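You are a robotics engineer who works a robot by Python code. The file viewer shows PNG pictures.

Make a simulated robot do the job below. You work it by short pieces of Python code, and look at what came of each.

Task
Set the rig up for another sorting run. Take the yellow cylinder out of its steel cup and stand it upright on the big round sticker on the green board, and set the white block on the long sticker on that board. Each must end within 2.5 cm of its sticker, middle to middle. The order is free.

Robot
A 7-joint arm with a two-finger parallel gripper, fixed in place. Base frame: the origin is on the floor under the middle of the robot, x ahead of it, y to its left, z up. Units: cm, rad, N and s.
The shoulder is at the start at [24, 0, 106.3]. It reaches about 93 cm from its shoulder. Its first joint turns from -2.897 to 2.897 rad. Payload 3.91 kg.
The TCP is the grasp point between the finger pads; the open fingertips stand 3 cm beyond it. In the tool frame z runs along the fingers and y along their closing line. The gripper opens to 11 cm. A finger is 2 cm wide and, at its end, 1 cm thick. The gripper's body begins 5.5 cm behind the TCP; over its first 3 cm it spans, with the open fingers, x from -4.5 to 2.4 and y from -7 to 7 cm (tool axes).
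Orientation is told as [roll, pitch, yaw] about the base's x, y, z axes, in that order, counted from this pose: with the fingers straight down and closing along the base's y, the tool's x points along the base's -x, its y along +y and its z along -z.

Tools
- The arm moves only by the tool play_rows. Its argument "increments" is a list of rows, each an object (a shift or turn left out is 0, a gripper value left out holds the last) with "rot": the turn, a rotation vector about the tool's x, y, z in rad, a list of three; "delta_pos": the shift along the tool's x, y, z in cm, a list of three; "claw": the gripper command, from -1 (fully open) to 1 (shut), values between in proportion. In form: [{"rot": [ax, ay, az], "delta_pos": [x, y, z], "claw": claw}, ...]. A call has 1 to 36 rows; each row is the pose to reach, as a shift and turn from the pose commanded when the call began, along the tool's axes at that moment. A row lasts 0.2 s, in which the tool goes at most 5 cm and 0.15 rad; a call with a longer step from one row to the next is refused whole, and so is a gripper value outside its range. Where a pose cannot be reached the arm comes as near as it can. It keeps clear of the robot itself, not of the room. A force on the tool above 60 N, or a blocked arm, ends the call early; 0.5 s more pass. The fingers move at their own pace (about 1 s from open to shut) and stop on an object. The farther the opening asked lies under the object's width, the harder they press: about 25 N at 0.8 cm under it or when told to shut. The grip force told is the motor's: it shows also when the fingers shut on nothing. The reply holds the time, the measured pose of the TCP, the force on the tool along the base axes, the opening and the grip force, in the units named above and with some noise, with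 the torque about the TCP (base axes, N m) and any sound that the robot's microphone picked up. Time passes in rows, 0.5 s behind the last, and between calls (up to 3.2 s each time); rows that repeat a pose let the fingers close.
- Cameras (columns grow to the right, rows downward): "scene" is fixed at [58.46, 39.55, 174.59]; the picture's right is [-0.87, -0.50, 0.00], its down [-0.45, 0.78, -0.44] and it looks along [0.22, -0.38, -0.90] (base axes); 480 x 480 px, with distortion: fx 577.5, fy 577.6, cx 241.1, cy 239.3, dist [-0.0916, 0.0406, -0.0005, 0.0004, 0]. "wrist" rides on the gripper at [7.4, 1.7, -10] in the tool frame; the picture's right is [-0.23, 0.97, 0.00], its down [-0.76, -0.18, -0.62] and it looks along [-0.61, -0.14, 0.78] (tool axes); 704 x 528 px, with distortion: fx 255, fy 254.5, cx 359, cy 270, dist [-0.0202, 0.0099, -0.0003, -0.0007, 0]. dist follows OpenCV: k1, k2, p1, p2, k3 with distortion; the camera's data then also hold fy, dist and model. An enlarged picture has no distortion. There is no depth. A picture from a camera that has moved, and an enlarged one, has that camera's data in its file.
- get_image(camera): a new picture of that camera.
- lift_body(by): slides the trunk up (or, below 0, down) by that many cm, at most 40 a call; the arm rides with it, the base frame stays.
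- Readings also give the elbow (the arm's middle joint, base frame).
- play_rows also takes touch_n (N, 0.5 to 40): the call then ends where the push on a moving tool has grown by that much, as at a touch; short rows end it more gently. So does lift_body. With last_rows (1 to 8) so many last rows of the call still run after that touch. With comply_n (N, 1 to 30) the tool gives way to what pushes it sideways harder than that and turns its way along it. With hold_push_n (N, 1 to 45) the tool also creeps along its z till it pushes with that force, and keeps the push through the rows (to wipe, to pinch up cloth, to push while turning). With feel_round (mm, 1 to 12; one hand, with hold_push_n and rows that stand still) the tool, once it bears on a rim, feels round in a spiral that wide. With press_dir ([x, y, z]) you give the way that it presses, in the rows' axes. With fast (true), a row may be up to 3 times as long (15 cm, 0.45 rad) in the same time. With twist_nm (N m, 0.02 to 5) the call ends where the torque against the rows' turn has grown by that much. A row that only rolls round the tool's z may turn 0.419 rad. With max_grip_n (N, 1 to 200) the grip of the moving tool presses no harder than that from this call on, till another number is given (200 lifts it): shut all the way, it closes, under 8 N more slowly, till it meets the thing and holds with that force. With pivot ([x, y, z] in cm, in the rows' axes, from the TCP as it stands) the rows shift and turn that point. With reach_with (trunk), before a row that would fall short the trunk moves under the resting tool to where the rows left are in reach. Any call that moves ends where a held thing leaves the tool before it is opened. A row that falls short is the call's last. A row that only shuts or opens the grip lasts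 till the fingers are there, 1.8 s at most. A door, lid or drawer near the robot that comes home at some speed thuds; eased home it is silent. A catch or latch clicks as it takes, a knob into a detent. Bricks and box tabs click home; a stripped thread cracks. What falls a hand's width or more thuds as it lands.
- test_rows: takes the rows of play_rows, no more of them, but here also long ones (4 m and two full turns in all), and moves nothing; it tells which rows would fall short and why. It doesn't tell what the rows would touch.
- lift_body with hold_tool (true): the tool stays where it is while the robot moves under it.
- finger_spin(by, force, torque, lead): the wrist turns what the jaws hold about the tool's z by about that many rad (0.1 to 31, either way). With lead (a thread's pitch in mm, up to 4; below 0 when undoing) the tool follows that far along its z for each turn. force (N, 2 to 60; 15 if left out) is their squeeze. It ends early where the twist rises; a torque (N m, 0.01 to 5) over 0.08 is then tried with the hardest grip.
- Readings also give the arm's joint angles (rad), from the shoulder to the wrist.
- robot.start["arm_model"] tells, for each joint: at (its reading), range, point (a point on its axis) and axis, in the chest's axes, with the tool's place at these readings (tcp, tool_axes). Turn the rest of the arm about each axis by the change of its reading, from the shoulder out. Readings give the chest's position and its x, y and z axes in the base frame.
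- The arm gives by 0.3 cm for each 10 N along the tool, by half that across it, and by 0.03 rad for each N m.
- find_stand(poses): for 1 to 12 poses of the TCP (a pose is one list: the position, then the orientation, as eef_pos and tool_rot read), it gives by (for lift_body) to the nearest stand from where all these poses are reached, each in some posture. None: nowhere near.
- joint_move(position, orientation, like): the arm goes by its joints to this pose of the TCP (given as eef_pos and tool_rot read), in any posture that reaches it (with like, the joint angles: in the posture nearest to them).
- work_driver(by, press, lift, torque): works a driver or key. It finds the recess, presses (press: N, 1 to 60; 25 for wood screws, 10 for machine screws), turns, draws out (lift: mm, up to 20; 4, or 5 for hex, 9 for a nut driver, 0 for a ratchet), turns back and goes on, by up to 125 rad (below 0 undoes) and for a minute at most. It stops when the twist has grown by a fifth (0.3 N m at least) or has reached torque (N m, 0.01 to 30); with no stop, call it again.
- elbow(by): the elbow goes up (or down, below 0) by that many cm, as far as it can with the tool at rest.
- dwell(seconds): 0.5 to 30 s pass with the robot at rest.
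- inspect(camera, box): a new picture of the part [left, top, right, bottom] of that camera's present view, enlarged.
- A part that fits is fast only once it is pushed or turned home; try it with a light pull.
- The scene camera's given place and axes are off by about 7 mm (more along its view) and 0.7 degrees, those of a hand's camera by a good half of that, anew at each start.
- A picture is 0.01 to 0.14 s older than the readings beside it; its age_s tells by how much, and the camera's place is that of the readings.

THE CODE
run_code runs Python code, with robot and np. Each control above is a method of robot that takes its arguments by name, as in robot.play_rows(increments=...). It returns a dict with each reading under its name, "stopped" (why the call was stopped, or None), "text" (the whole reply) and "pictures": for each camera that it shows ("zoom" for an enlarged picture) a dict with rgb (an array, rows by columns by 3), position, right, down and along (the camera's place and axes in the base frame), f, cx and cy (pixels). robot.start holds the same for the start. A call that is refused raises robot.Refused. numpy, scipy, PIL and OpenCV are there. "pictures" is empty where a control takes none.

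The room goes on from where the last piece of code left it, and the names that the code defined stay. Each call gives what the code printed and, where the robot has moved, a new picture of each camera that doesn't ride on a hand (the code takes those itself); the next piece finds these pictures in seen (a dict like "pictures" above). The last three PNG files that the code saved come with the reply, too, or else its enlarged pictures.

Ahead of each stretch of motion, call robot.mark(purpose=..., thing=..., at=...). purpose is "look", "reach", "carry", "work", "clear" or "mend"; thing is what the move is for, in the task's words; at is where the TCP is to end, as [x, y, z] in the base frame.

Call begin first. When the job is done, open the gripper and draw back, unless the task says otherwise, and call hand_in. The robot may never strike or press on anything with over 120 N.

Request:
begin()

```text
The code runs in /workdir/runs/start0.
t: 0.0
eef_pos: [31.98, 35.99, 107.21]
tool_rot: [0.0, 0.0, -0.001]
contact_force: [0.4, -0.4, -1.0]
wrist_torque: [0.0, 0.02, 0.0]
width: 11.0
grasp_force: 0.0
joint angles: [-0.204, 1.932, -1.159, 2.075, 2.091, -1.73, 2.398]
elbow: [55.9, 9.81, 120.47]
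trunk travel left (down, up): [-57.8, 10.5]
chest position: [14.0, 0.02, 106.25]
chest axes: [[1.0, -0.0002, 0.0], [0.0002, 1.0, 0.0], [0.0, 0.0, 1.0]]
at 0 s; pictures: scene
```

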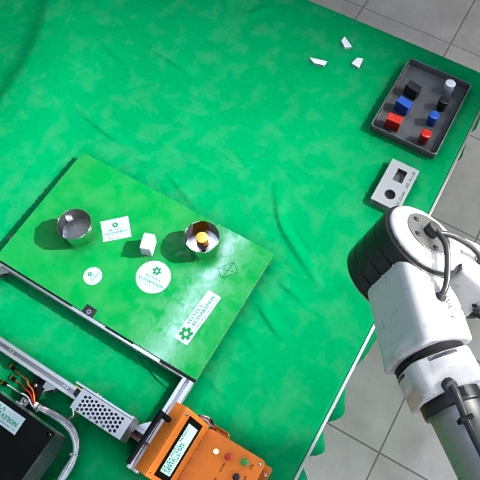

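```python
print(robot.start.keys())
print(robot.start['arm_model'])
from PIL import Image
import cv2
def save(p,name,s=1):
    im=Image.fromarray(np.asarray(p['rgb']).astype(np.uint8))
    if s!=1: im=im.resize((int(im.width*s),int(im.height*s)),Image.LANCZOS)
    im.save(name)
z1=robot.inspect(camera='scene',box=[40,170,280,410])['pictures']['zoom']
z2=robot.inspect(camera='scene',box=[130,200,230,300])['pictures']['zoom']
w0=robot.get_image(camera='wrist')['pictures']['wrist']
save(z1,'z1.png');save(z2,'z2.png');save(w0,'w0.png')
for p in (z1,z2,w0): print({k:(v if k!='rgb' else v.shape) for k,v in p.items()})
```

```text
dict_keys(['stopped', 'text', 't', 'eef_pos', 'tool_rot', 'contact_force', 'wrist_torque', 'width', 'grasp_force', 'joint angles', 'elbow', 'trunk travel left (down, up)', 'chest position', 'chest axes', 'pictures', 'arm_model'])
{'at': [-0.20385, 1.9319, -1.15803, 2.0752, 2.09073, -1.72892, 2.39808], 'range': [[-2.86234, 2.86234], [-1.15192, 2.16421], [-2.56563, 2.56563], [0.03491, 2.56563], [-2.86234, 2.86234], [-2.00713, 2.00713], [-3.00197, 3.00197]], 'point': [[10.0, 0.0, 10.0], [10.0, 0.0, 0.0], [19.89, 2.05, 3.82], [41.84, 9.88, 14.04], [35.74, 19.65, 17.59], [17.95, 36.02, 21.45], [17.95, 36.02, 14.45]], 'axis': [[0.0, 0.0, -1.0], [0.2025, -0.9793, 0.0], [0.9161, 0.1894, 0.3533], [-0.2357, -0.4583, 0.8569], [-0.7266, 0.6687, 0.1577], [0.6771, 0.7358, 0.0001], [-0.0002, 0.0003, -1.0]], 'slides': [False, False, False, False, False, False, False], 'tcp': [17.95, 36.03, 0.95], 'tool_axes': [[-1.0, 0.0003, 0.0002], [0.0003, 1.0, 0.0003], [-0.0002, 0.0003, -1.0]]}
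{'position': array([ 58.46,  39.55, 174.59]), 'right': array([-0.8654, -0.5012,  0.    ]), 'down': array([-0.4495,  0.7761, -0.4424]), 'along': array([ 0.2217, -0.3828, -0.8968]), 'f': 1135.4, 'cx': 402.9, 'cy': 137.8, 'age_s': 0.023, 'rgb': (480, 480, 3)}
{'position': array([ 58.46,  39.55, 174.59]), 'right': array([-0.8654, -0.5012,  0.    ]), 'down': array([-0.4495,  0.7761, -0.4424]), 'along': array([ 0.2217, -0.3828, -0.8968]), 'f': 2756.8, 'cx': 532.9, 'cy': 188.5, 'age_s': 0.023, 'rgb': (480, 480, 3)}
{'position': array([ 24.69,  37.78, 117.24]), 'right': array([2.284e-01, 9.735e-01, 2.000e-04]), 'down': array([ 0.7605, -0.1787,  0.6242]), 'along': array([ 0.6077, -0.1424, -0.7813]), 'f': 255.0, 'cx': 359.0, 'cy': 270.0, 'fy': 254.5, 'dist': array([-0.0202,  0.0099, -0.0003, -0.0007,  0.    ]), 'model': 'radial', 'age_s': 0.049, 'rgb': (528, 704, 3)}
at 0 s; pictures: z1.png, z2.png, w0.png
```

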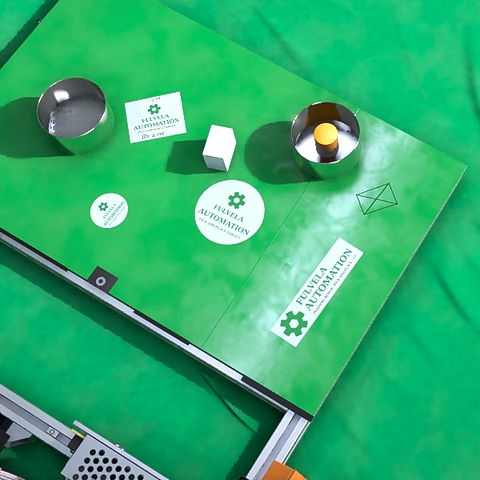

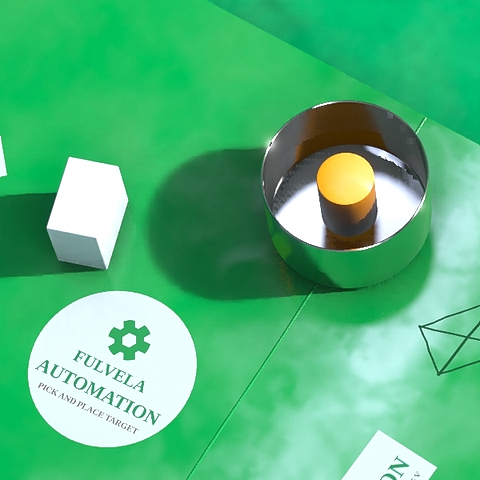

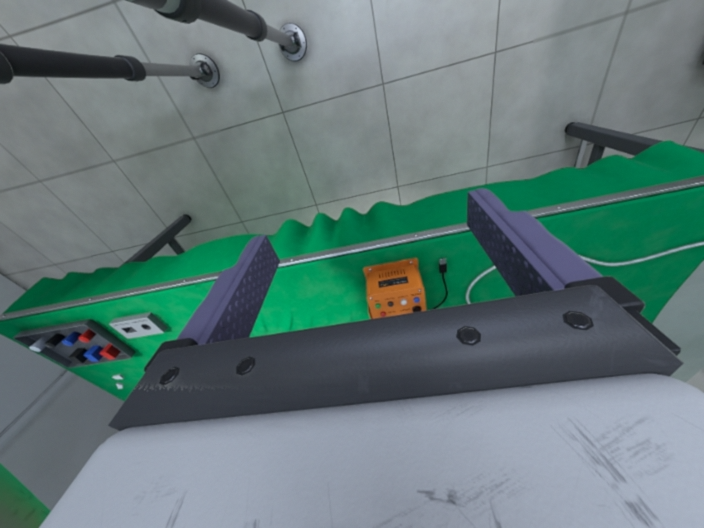

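```python
def ray(p,u,v):
    if 'dist' in p and p.get('dist') is not None:
        K=np.array([[p['f'],0,p['cx']],[0,p.get('fy',p['f']),p['cy']],[0,0,1]])
        x,y=cv2.undistortPoints(np.array([[[u,v]]],float),K,np.array(p['dist'],float))[0,0]
    else:
        x=(u-p['cx'])/p['f'];y=(v-p['cy'])/p['f']
    d=np.array(p['along'])+x*np.array(p['right'])+y*np.array(p['down'])
    return np.array(p['position'],float),d/np.linalg.norm(d)
def onz(p,u,v,z):
    o,d=ray(p,u,v);return o+d*(z-o[2])/d[2]
def proj(p,X):
    r=np.array(X,float)-p['position'];z=r@p['along'];x=r@p['right']/z;y=r@p['down']/z
    if p.get('dist') is not None:
        k1,k2,p1,p2,k3=p['dist'];r2=x*x+y*y;s=1+k1*r2+k2*r2*r2+k3*r2**3
        x,y=x*s+2*p1*x*y+p2*(r2+2*x*x),y*s+p1*(r2+2*y*y)+2*p2*x*y
    return np.array([p['cx']+p['f']*x,p['cy']+p.get('fy',p['f'])*y])
def tri(*rs):
    A=np.zeros((3,3));b=np.zeros(3)
    for o,d in rs:
        M=np.eye(3)-np.outer(d,d);A+=M;b+=M@o
    X=np.linalg.solve(A,b)
    return X,[np.linalg.norm(np.cross(X-o,d)) for o,d in rs]
wa=robot.inspect(camera='wrist',box=[345,240,445,330])['pictures']['zoom']
wb=robot.inspect(camera='wrist',box=[10,290,180,410])['pictures']['zoom']
sa=robot.inspect(camera='scene',box=[130,360,290,480])['pictures']['zoom']
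sb=robot.inspect(camera='scene',box=[300,30,480,220])['pictures']['zoom']
def cat(ps,name):
    H=max(p['rgb'].shape[0] for p in ps)
    a=np.concatenate([np.pad(p['rgb'],((0,H-p['rgb'].shape[0]),(0,0),(0,0))) for p in ps],1)
    Image.fromarray(a.astype(np.uint8)).save(name);print([p['rgb'].shape for p in ps])
cat([wa,sa],'a.png');cat([wb,sb],'b.png')
```

```text
[(525, 704, 3), (480, 480, 3)]
[(525, 704, 3), (480, 480, 3)]
at 0 s; pictures: a.png, b.png
```

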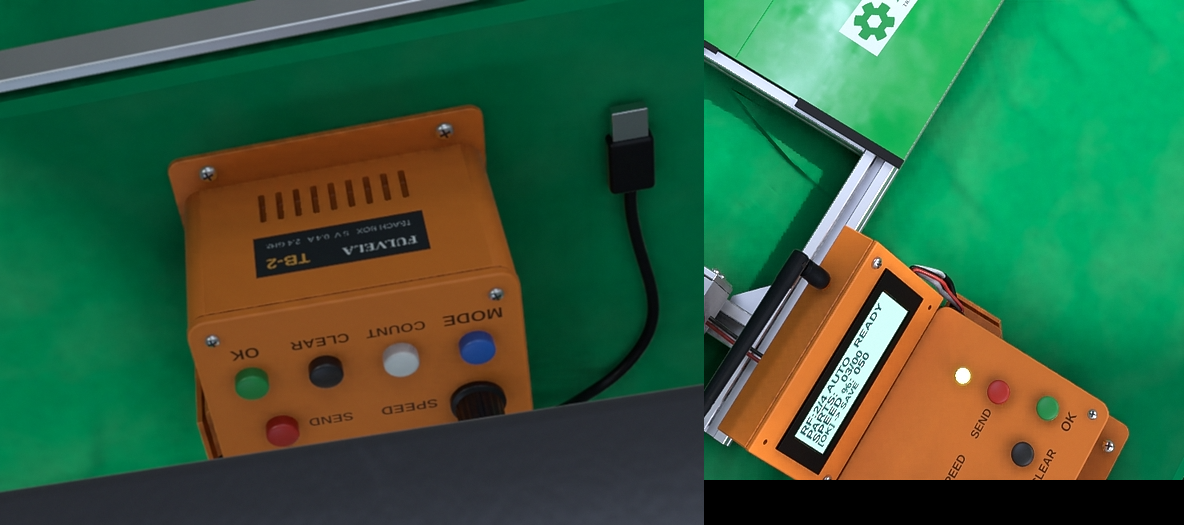

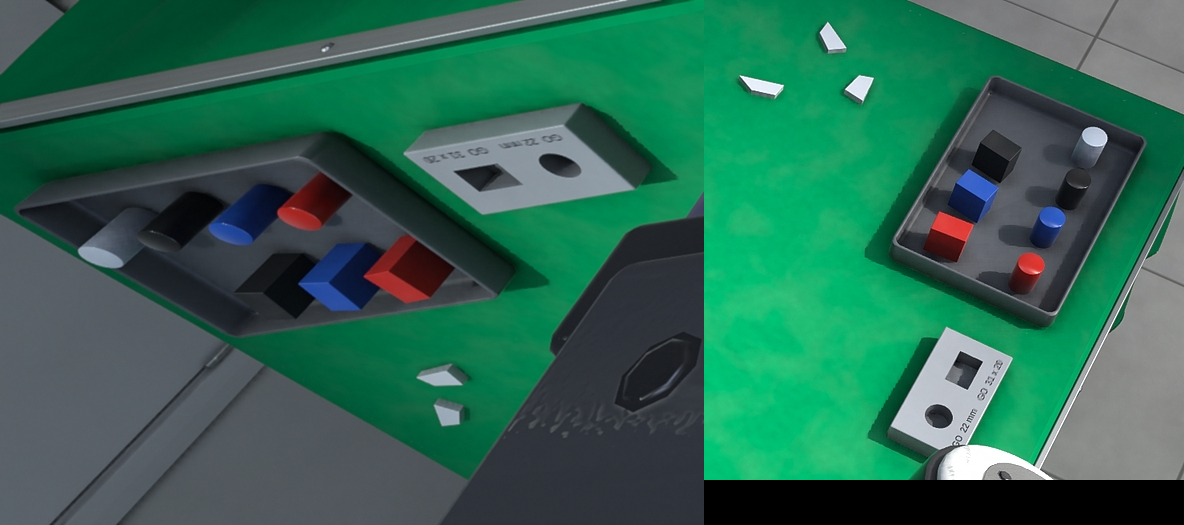

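```python
pairs0=[('green',wa,(251,384),sa,(1048-704,407)),('red',wa,(282,432),sa,(999-704,390)),('black',wa,(325,373),sa,(1022-704,453)),('screw',wa,(212,342),sa,(1092-704,414)),('basescrew',wa,(207,174),sa,(1109-704,446)),
('redcyl',wb,(299,218),sb,(1031-704,264)),('bluecyl',wb,(231,233),sb,(1051-704,218)),('whitecyl',wb,(100,257),sb,(1094-704,138)),('hole',wb,(560,165),sb,(938-704,416)),('gaugecorner',wb,(483,214),sb,(947-704,328)),('gaugecorner2',wb,(404,153),sb,(1012-704,358)),('shard',wb,(444,377),sb,(860-704,88))]
for n,p,a,q,b in pairs0:
    X,e=tri(ray(p,*a),ray(q,*b));print(n,X.round(2),np.round(e,2))
```

```text
green [62.02 32.62 81.92] [0.26 0.26]
red [64.58 33.22 82.02] [0.3 0.3]
black [62.06 35.17 81.93] [0.28 0.28]
screw [59.92 31.73 81.71] [0.22 0.22]
basescrew [58.44 32.09 74.53] [0.25 0.25]
redcyl [ 61.23 -42.18  78.14] [0.16 0.16]
bluecyl [ 61.55 -47.56  78.12] [0.2 0.2]
whitecyl [ 61.54 -57.5   78.28] [0.18 0.18]
hole [ 62.12 -25.86  76.45] [0.15 0.15]
gaugecorner [ 64.89 -33.83  76.65] [0.09 0.09]
gaugecorner2 [ 59.07 -33.99  76.45] [0.17 0.17]
shard [ 82.52 -55.    75.42] [0.05 0.05]
at 0 s; pictures: none, as the robot has not moved
```

```python
zc=robot.inspect(camera='scene',box=[162,198,242,278])['pictures']['zoom']
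zb=robot.inspect(camera='scene',box=[100,210,180,300])['pictures']['zoom']
zl=robot.inspect(camera='scene',box=[155,270,245,360])['pictures']['zoom']
save(zc,'zc.png',2);save(zb,'zb.png',2);save(zl,'zl.png',2)
for z in (75,77,79):
    print(z,[ (n,onz(z1,*uv,z+h).round(1)) for n,uv,h in [('cyl',(326,134),4),('blk',(220,141),3),('round',(229,212),0),('long',(318,292),0)]])
    print([onz(z1,*uv,z).round(1) for uv in [(467,166),(314,418),(0,229)]])
```

```text
75 [('cyl', array([88.5,  2. , 79. ])), ('blk', array([97.2,  7.3, 78. ])), ('round', array([93.4, 12.1, 75. ])), ('long', array([81.9, 14.6, 75. ]))]
[array([76.2, -3.4, 75. ]), array([76.1, 24.5, 75. ]), array([111.1,  24.3,  75. ])]
77 [('cyl', array([87.9,  2.8, 81. ])), ('blk', array([96.4,  8. , 80. ])), ('round', array([92.7, 12.6, 77. ])), ('long', array([81.4, 15.1, 77. ]))]
[array([75.8, -2.6, 77. ]), array([75.8, 24.8, 77. ]), array([110. ,  24.6,  77. ])]
79 [('cyl', array([87.3,  3.6, 83. ])), ('blk', array([95.6,  8.6, 82. ])), ('round', array([92. , 13.2, 79. ])), ('long', array([81. , 15.6, 79. ]))]
[array([75.5, -1.7, 79. ]), array([75.4, 25.1, 79. ]), array([109. ,  24.9,  79. ])]
at 0 s; pictures: zc.png, zb.png, zl.png
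```

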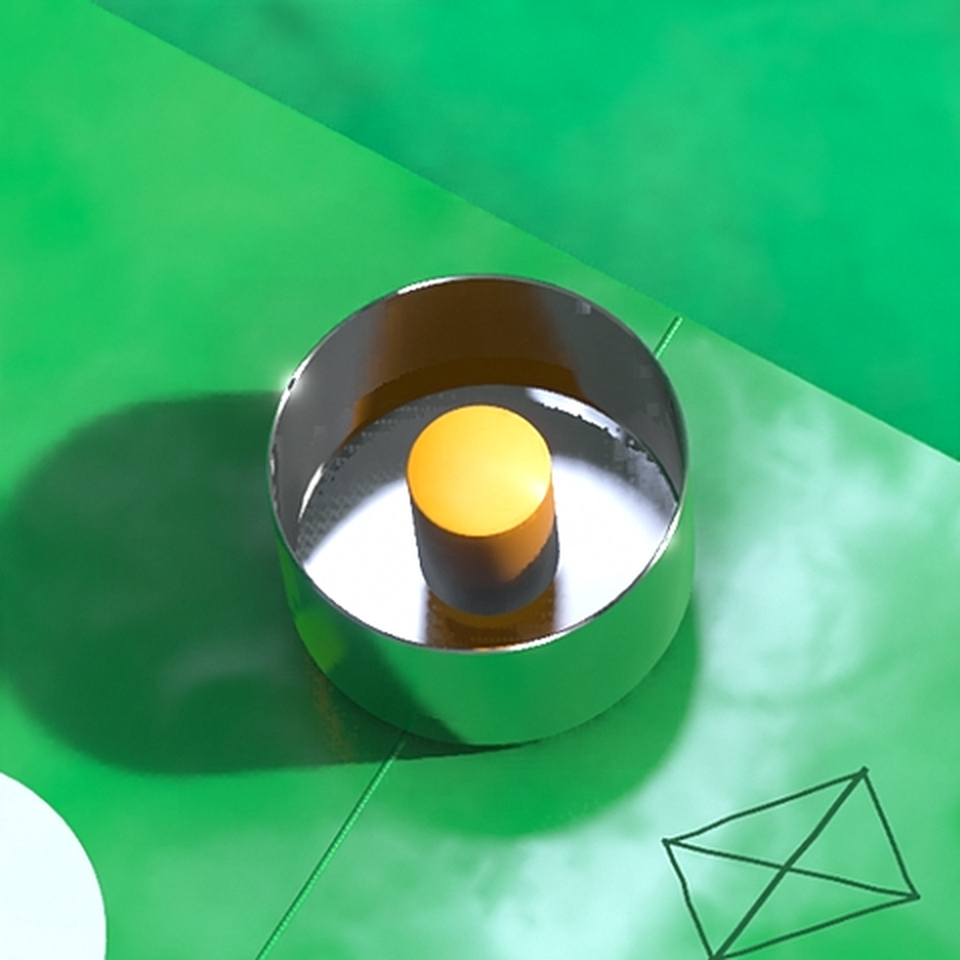

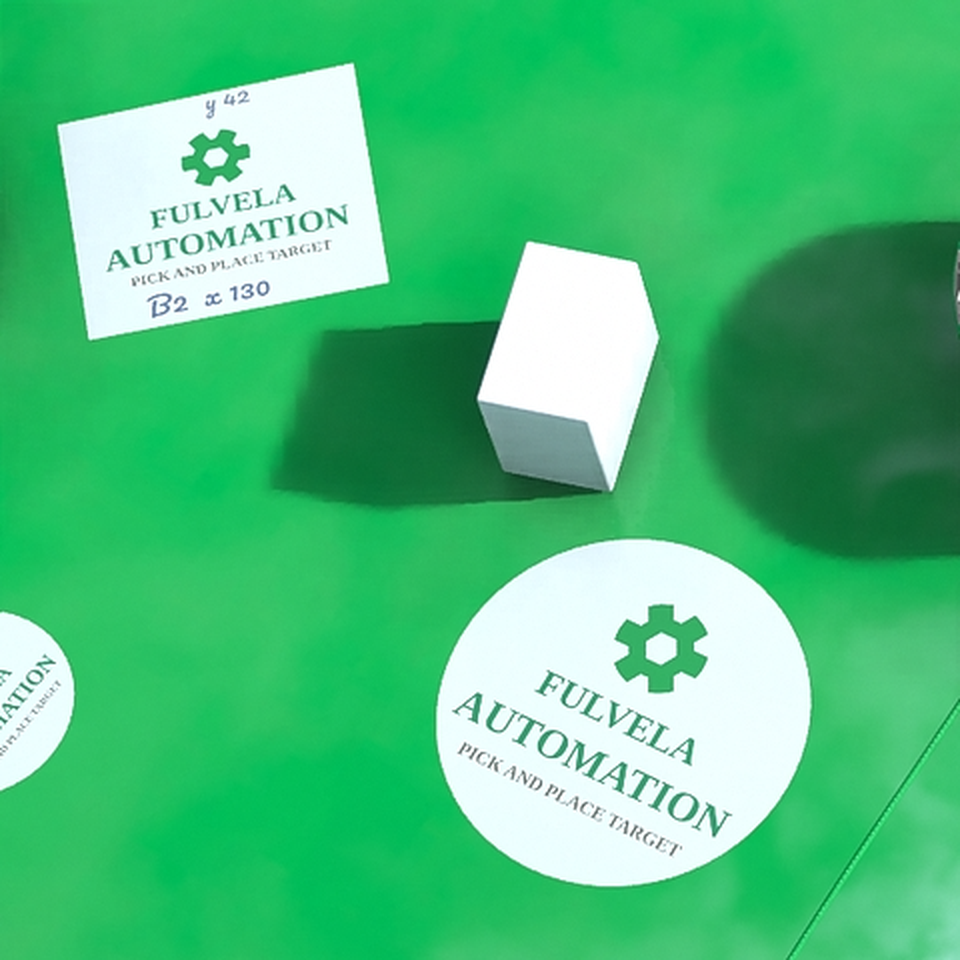

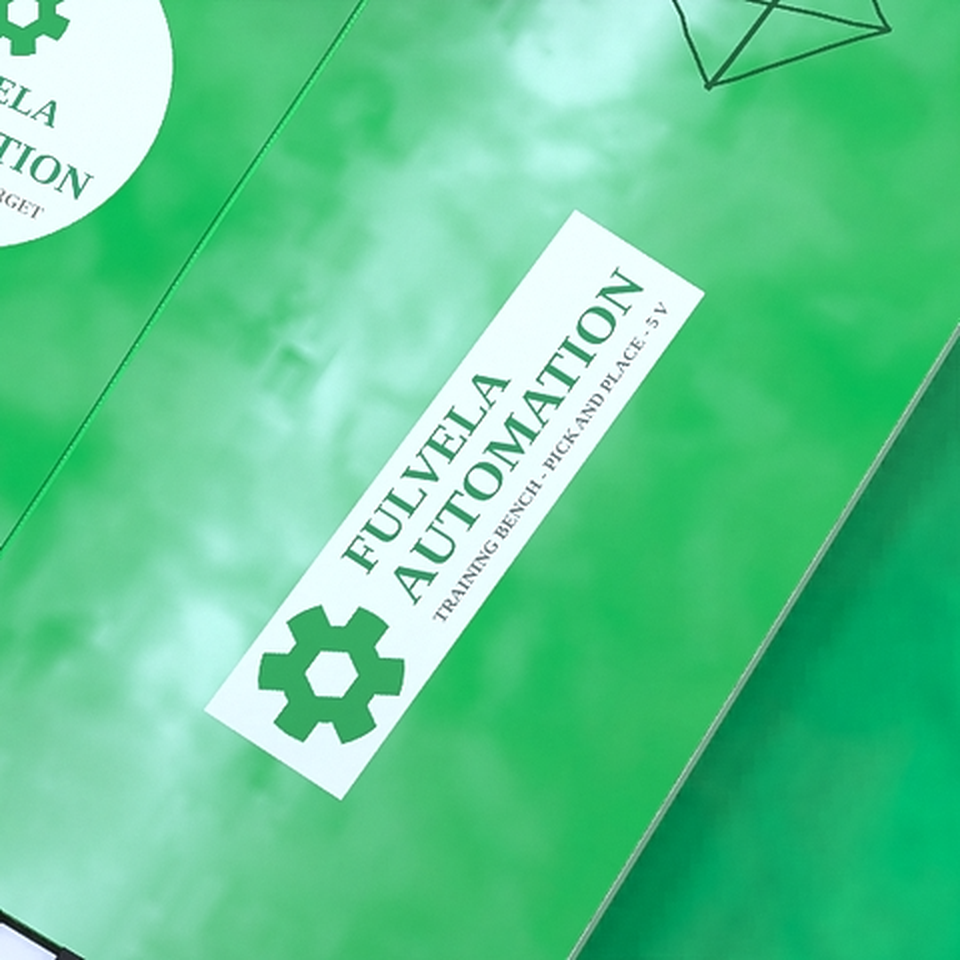

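```python
from scipy.optimize import least_squares
ZB=77
def height(p,top,bot,zb):
    B=onz(p,*bot,zb)
    r=least_squares(lambda h:proj(p,B+[0,0,h[0]])-np.array(top),[3]);return B.round(2),r.x,r.fun
h=lambda a:(a[0]/2-.25,a[1]/2-.25)
print(height(zb,h((588,421)),h((611,492)),ZB),height(zb,h((478,401)),h((505,471)),ZB))
T=[onz(zb,*h(a),ZB+2.8) for a in [(527,241),(638,262),(588,421),(478,401)]]
print(np.round(T,2),np.mean(T,0),[ (np.linalg.norm(T[i]-T[i-1]).round(2), np.degrees(np.arctan2(*(T[i]-T[i-1])[1::-1])).round(1)) for i in range(4)])
print('cyl',height(zc,h((483,536)),h((493,616)),ZB+.2),'cup',height(zc,h((490,651)),h((500,746)),ZB))
print(onz(zc,*h((480,470)),ZB+3.2),onz(zc,*h((479,462)),ZB+3.6),np.linalg.norm(onz(zc,*h((268,470)),ZB+3.6)-onz(zc,*h((690,455)),ZB+3.6)))
L=[onz(zl,*h(a),ZB) for a in [(576,210),(705,293),(341,800),(204,711)]];print(np.round(L,2),np.mean(L,0))
wf=robot.inspect(camera='wrist',box=[140,150,660,400])['pictures']['zoom'];save(wf,'wf.png',2)
se=robot.inspect(camera='scene',box=[0,240,240,480])['pictures']['zoom'];save(se,'se.png',2)
```

```text
(array([95.18,  9.25, 77.  ]), array([2.90665009]), array([-0.37867861,  0.12624739])) (array([97.02,  9.84, 77.  ]), array([2.87423469]), array([ 0.46318844, -0.17044849]))
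[[98.08  6.87 79.8 ]
 [96.18  6.24 79.8 ]
 [95.22  9.2  79.8 ]
 [97.06  9.83 79.8 ]] [96.6335306   8.03505334 79.8       ] [(np.float64(3.14), np.float64(-71.2)), (np.float64(2.0), np.float64(-161.7)), (np.float64(3.12), np.float64(108.0)), (np.float64(1.95), np.float64(18.9))]
cyl (array([87.64,  3.35, 77.2 ]), array([2.84494736]), array([-0.57842386,  0.08024591])) cup (array([86.44,  5.11, 77.  ]), array([3.46272643]), array([-1.76018033,  0.25034058]))
[88.21099331  2.46658945 80.2       ] [88.16968393  2.51585096 80.6       ] 6.411807560528552
[[82.53  9.62 77.  ]
 [79.85  9.81 77.  ]
 [80.47 20.34 77.  ]
 [83.23 20.2  77.  ]] [81.52170977 14.99265729 77.        ]
at 0 s; pictures: wf.png, se.png
```

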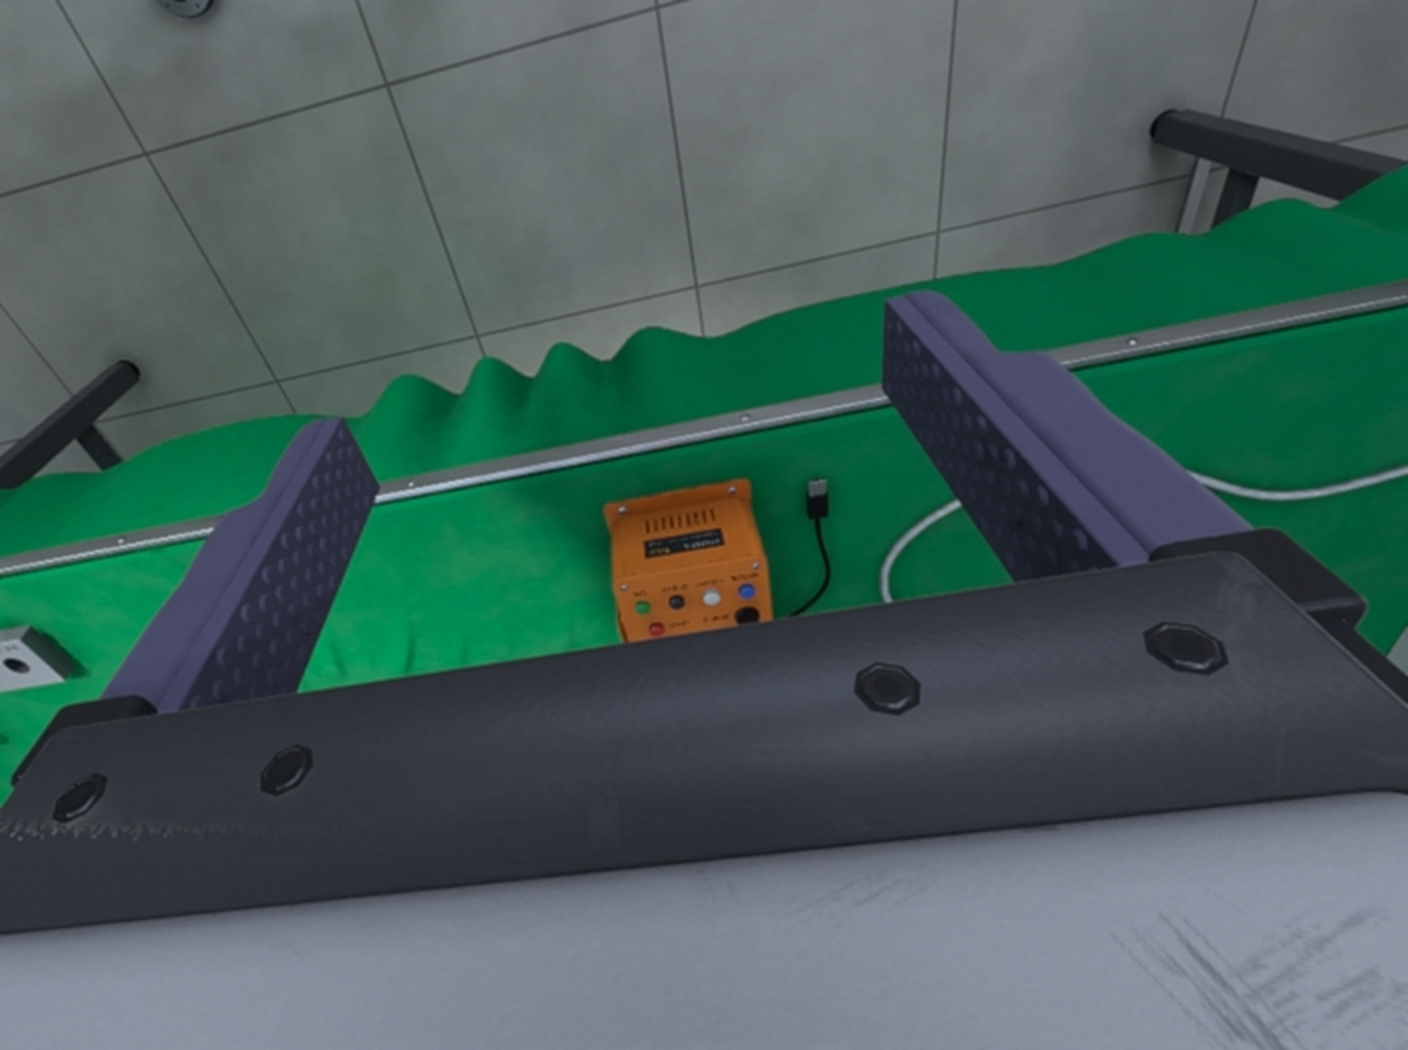

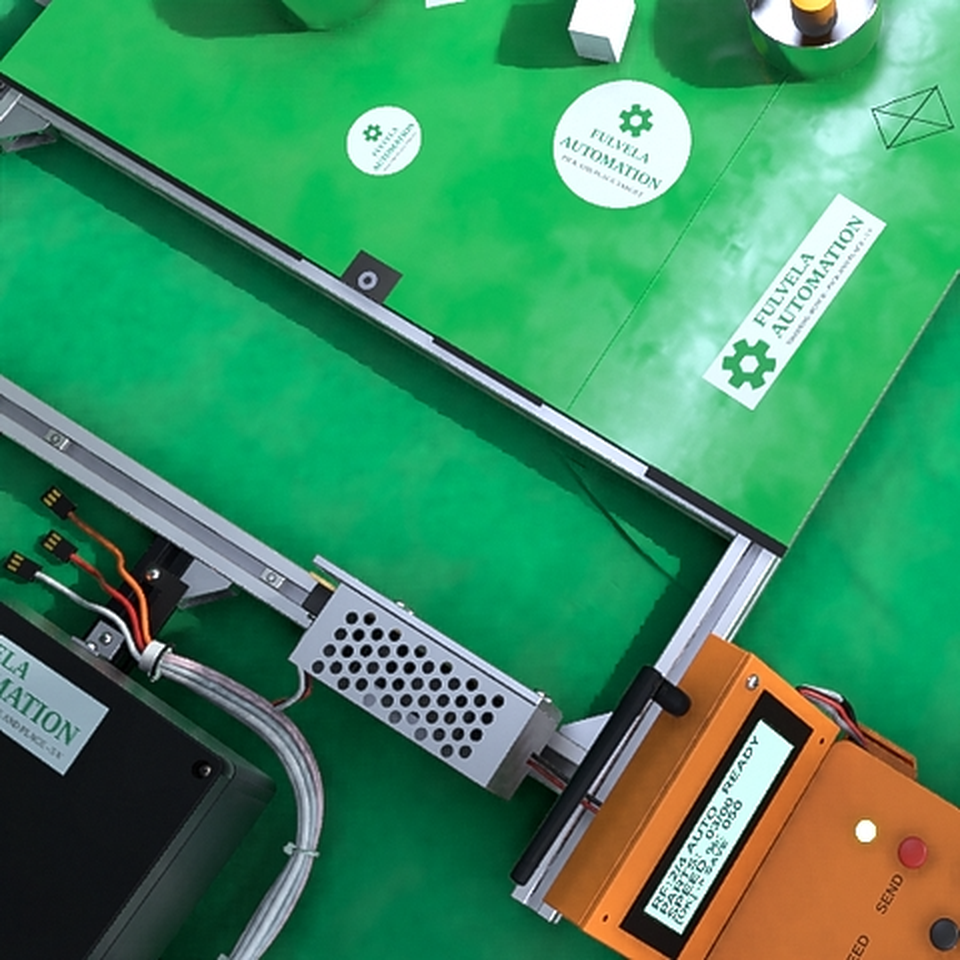

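```python
from scipy.spatial.transform import Rotation as Rot, Slerp
R0=np.diag([-1.,1,-1])
def RM(rpy): return Rot.from_euler('xyz',rpy).as_matrix()@R0
def claw(w): return float(np.clip(1-2*w/11,-1,1))
P0=np.array(robot.start['eef_pos']);Rs=RM(robot.start['tool_rot'])
def ontool(p,uv,P,R,ax,val):
    o,d=ray(p,*uv);o=R.T@(o-P);d=R.T@d
    return o+d*(val-o[ax])/d[ax]
for a in [(885,300),(935,292),(950,303),(997,350),(1050,355),(1110,412),(1250,530),(1150,560),(343,418),(310,422),(262,495),(225,515),(103,695)]:
    print(a,ontool(wf,h(a),P0,Rs,0,1).round(2))
print(ontool(wf,h((882,390)),P0,Rs,0,-1).round(2),ontool(wf,h((379,487)),P0,Rs,0,-1).round(2))
cmdP=P0.copy();cmdR=Rs.copy()
def row(P,R,c=None):
    r={'delta_pos':(cmdR.T@(np.array(P,float)-cmdP)).tolist(),'rot':Rot.from_matrix(cmdR.T@R).as_rotvec().tolist()}
    if c is not None: r['claw']=float(c)
    return r
for pit in (0,-.12,-.2,-.28):
    o=[0,pit,.32]
    print(pit,robot.test_rows(increments=[row([95.5,7.6,88],RM(o)),row([97,8,81],RM(o)),row([81.5,15,81],RM([0,pit,-.06]))])['text'])
print(robot.test_rows(increments=[row([88.2,2.5,88],RM([0,0,0])),row([88.2,2.5,81],RM([0,0,0])),row([93,12.6,87],RM([0,0,0])),row([93,12.6,81],RM([0,0,0]))])['text'])
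```

```text
(885, 300) [1.  6.2 3. ]
(935, 292) [1.   7.09 2.89]
(950, 303) [1.   7.14 2.31]
(997, 350) [1.   7.11 0.34]
(1050, 355) [ 1.    7.69 -0.12]
(1110, 412) [ 1.    7.62 -1.84]
(1250, 530) [ 1.    7.65 -4.36]
(1150, 560) [ 1.    6.53 -4.56]
(343, 418) [ 1.   -5.28  2.91]
(310, 422) [ 1.   -6.12  3.06]
(262, 495) [ 1.   -6.19  0.41]
(225, 515) [ 1.   -6.77 -0.04]
(103, 695) [ 1.   -6.81 -4.09]
[-1.    6.19  2.96] [-1.   -5.36  3.03]
0 would fall short: row 2 (row 2: the arm is stretched; short by 4.8 cm and 0.0 rad; another posture of the arm reaches the last pose; with reach_with the robot looks for a place from which the rows are in reach)
-0.12 every row is in reach
-0.2 every row is in reach
-0.28 every row is in reach
every row is in reach
at 0 s; pictures: scene
```

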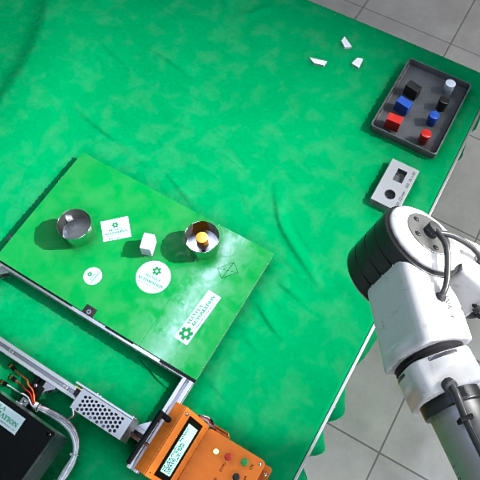

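```python
from scipy.special import comb
def bez(pts,n=400):
    pts=np.array(pts,float);k=len(pts)-1;t=np.linspace(0,1,n)[:,None]
    return sum(comb(k,i)*t**i*(1-t)**(k-i)*pts[i] for i in range(k+1))
def prof(n,a=0.3):
    t=(np.arange(n)+.5)/n;v=np.sin(np.pi/2*np.clip(np.minimum(t,1-t)/a,0,1));return np.cumsum(v)/v.sum()
cmdC=-1.
def plan(curve,R1,n,c1=None,rwin=(0,1),cwin=(0,1)):
    curve=np.array(curve);s=np.r_[0,np.cumsum(np.linalg.norm(np.diff(curve,axis=0),axis=1))];s/=s[-1]
    sl=Slerp([0,1],Rot.from_matrix([cmdR,R1]));out=[]
    w=lambda u,win:float(np.clip((u-win[0])/(win[1]-win[0]),0,1))
    for u in prof(n):
        P=np.array([np.interp(u,s,curve[:,i]) for i in range(3)])
        out.append((P,sl(w(u,rwin)).as_matrix(),None if c1 is None else cmdC+(c1-cmdC)*w(u,cwin)))
    return out
def play(pl,**kw):
    global cmdP,cmdR,cmdC,last
    r=robot.play_rows(increments=[row(*a) for a in pl],**kw);last=r
    print(r['text'])
    if r['stopped']: cmdP=np.array(r['eef_pos']);cmdR=RM(r['tool_rot']);print('STOPPED',r['stopped'])
    else: cmdP=np.array(pl[-1][0],float);cmdR=pl[-1][1]
    if pl[-1][2] is not None: cmdC=pl[-1][2]
    return r
def test(pl): return robot.test_rows(increments=[row(*a) for a in pl])['text']
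Rb=RM([0,-.2,.32]);pre=np.array([96.7,8.05,77.9])-11*Rb[:,2]
pl=plan(bez([cmdP,[60,24,107],pre-12*Rb[:,2]+[-3,1,0],pre]),Rb,21,claw(6),rwin=(0.05,.9),cwin=(.2,.8))
t=test(pl);print(t)
if t.startswith('every'):
    robot.mark(purpose='reach',thing='white block',at=pre.tolist())
    r1=play(pl)
    w1=robot.get_image(camera='wrist')['pictures']['wrist'];save(w1,'w1.png',2)
```

```text
every row is in reach
t: 4.6
eef_pos: [94.78, 7.49, 88.66]
tool_rot: [0.002, -0.197, 0.318]
contact_force: [0.3, -0.3, 0.4]
wrist_torque: [0.0, -0.04, 0.01]
width: 5.91
grasp_force: 0.0
joint angles: [0.382, 1.555, -1.459, 0.951, 1.449, -1.459, 0.248]
elbow: [58.58, -10.28, 106.18]
joints allow a turn about the tool's z of: [2.793, -3.142]
trunk travel left (down, up): [-57.8, 10.5]
chest position: [14.0, 0.02, 106.25]
chest axes: [[1.0, 0.0, 0.0], [0.0, 1.0, 0.0], [0.0, 0.0, 1.0]]
at 5 s; pictures: scene, w1.png
```

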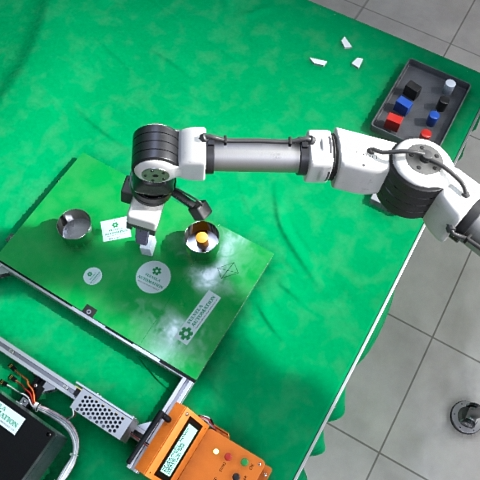

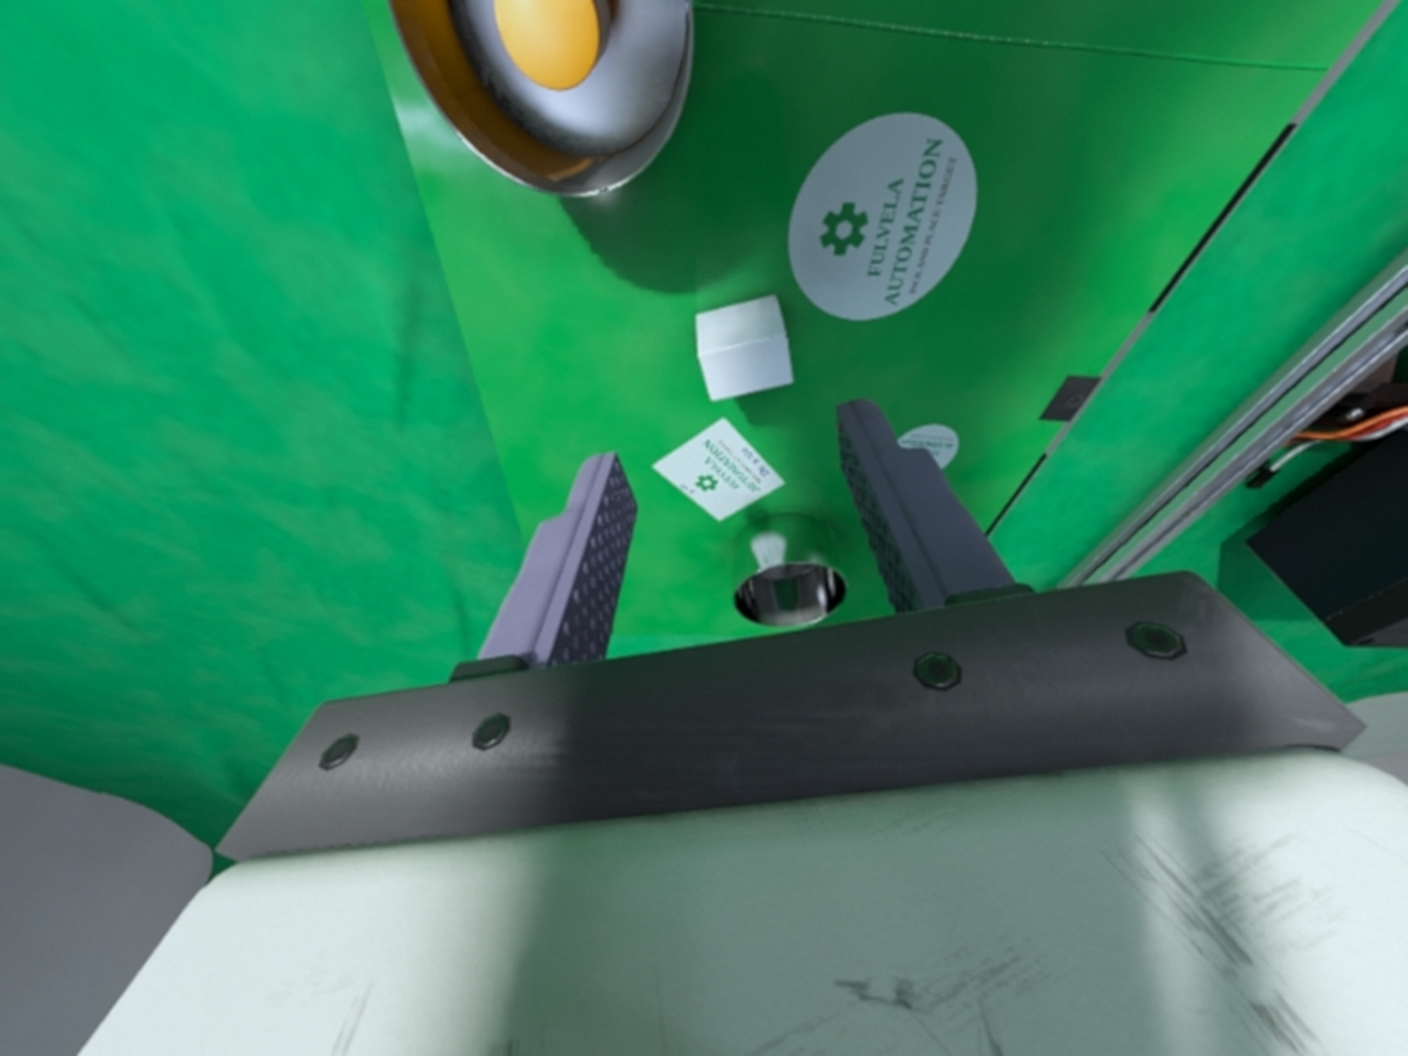

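```python
rr=robot.inspect(camera='wrist',box=[280,135,460,270]);w1a=rr['pictures']['zoom'];print(rr['text'])
w1b=robot.inspect(camera='wrist',box=[180,0,500,170])['pictures']['zoom']
s1=robot.inspect(camera='scene',box=[105,185,185,265])['pictures']['zoom']
save(w1a,'w1a.png',2);save(w1b,'w1b.png',2);save(s1,'s1.png',2)
for p in (w1,w1a,w1b): print({k:(v if k!='rgb' else v.shape) for k,v in p.items()})
```

```text
3.85 times; it has an f, cx and cy of its own
{'position': array([85.51,  6.22, 97.05]), 'right': array([-0.0924,  0.9946,  0.0482]), 'down': array([0.6498, 0.0235, 0.7597]), 'along': array([ 0.7545,  0.1014, -0.6484]), 'f': 255.0, 'cx': 359.0, 'cy': 270.0, 'fy': 254.5, 'dist': array([-0.0202,  0.0099, -0.0003, -0.0007,  0.    ]), 'model': 'radial', 'age_s': 0.053, 'rgb': (528, 704, 3)}
{'position': array([85.51,  6.22, 97.05]), 'right': array([-0.0924,  0.9946,  0.0482]), 'down': array([0.6498, 0.0235, 0.7597]), 'along': array([ 0.7545,  0.1014, -0.6484]), 'f': 982.4, 'cx': 308.7, 'cy': 524.7, 'age_s': 0.053, 'rgb': (525, 704, 3)}
{'position': array([85.51,  6.22, 97.05]), 'right': array([-0.0924,  0.9946,  0.0482]), 'down': array([0.6498, 0.0235, 0.7597]), 'along': array([ 0.7545,  0.1014, -0.6484]), 'f': 555.8, 'cx': 393.0, 'cy': 595.8, 'age_s': 0.053, 'rgb': (525, 704, 3)}
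at 5 s; pictures: w1a.png, w1b.png, s1.png
```

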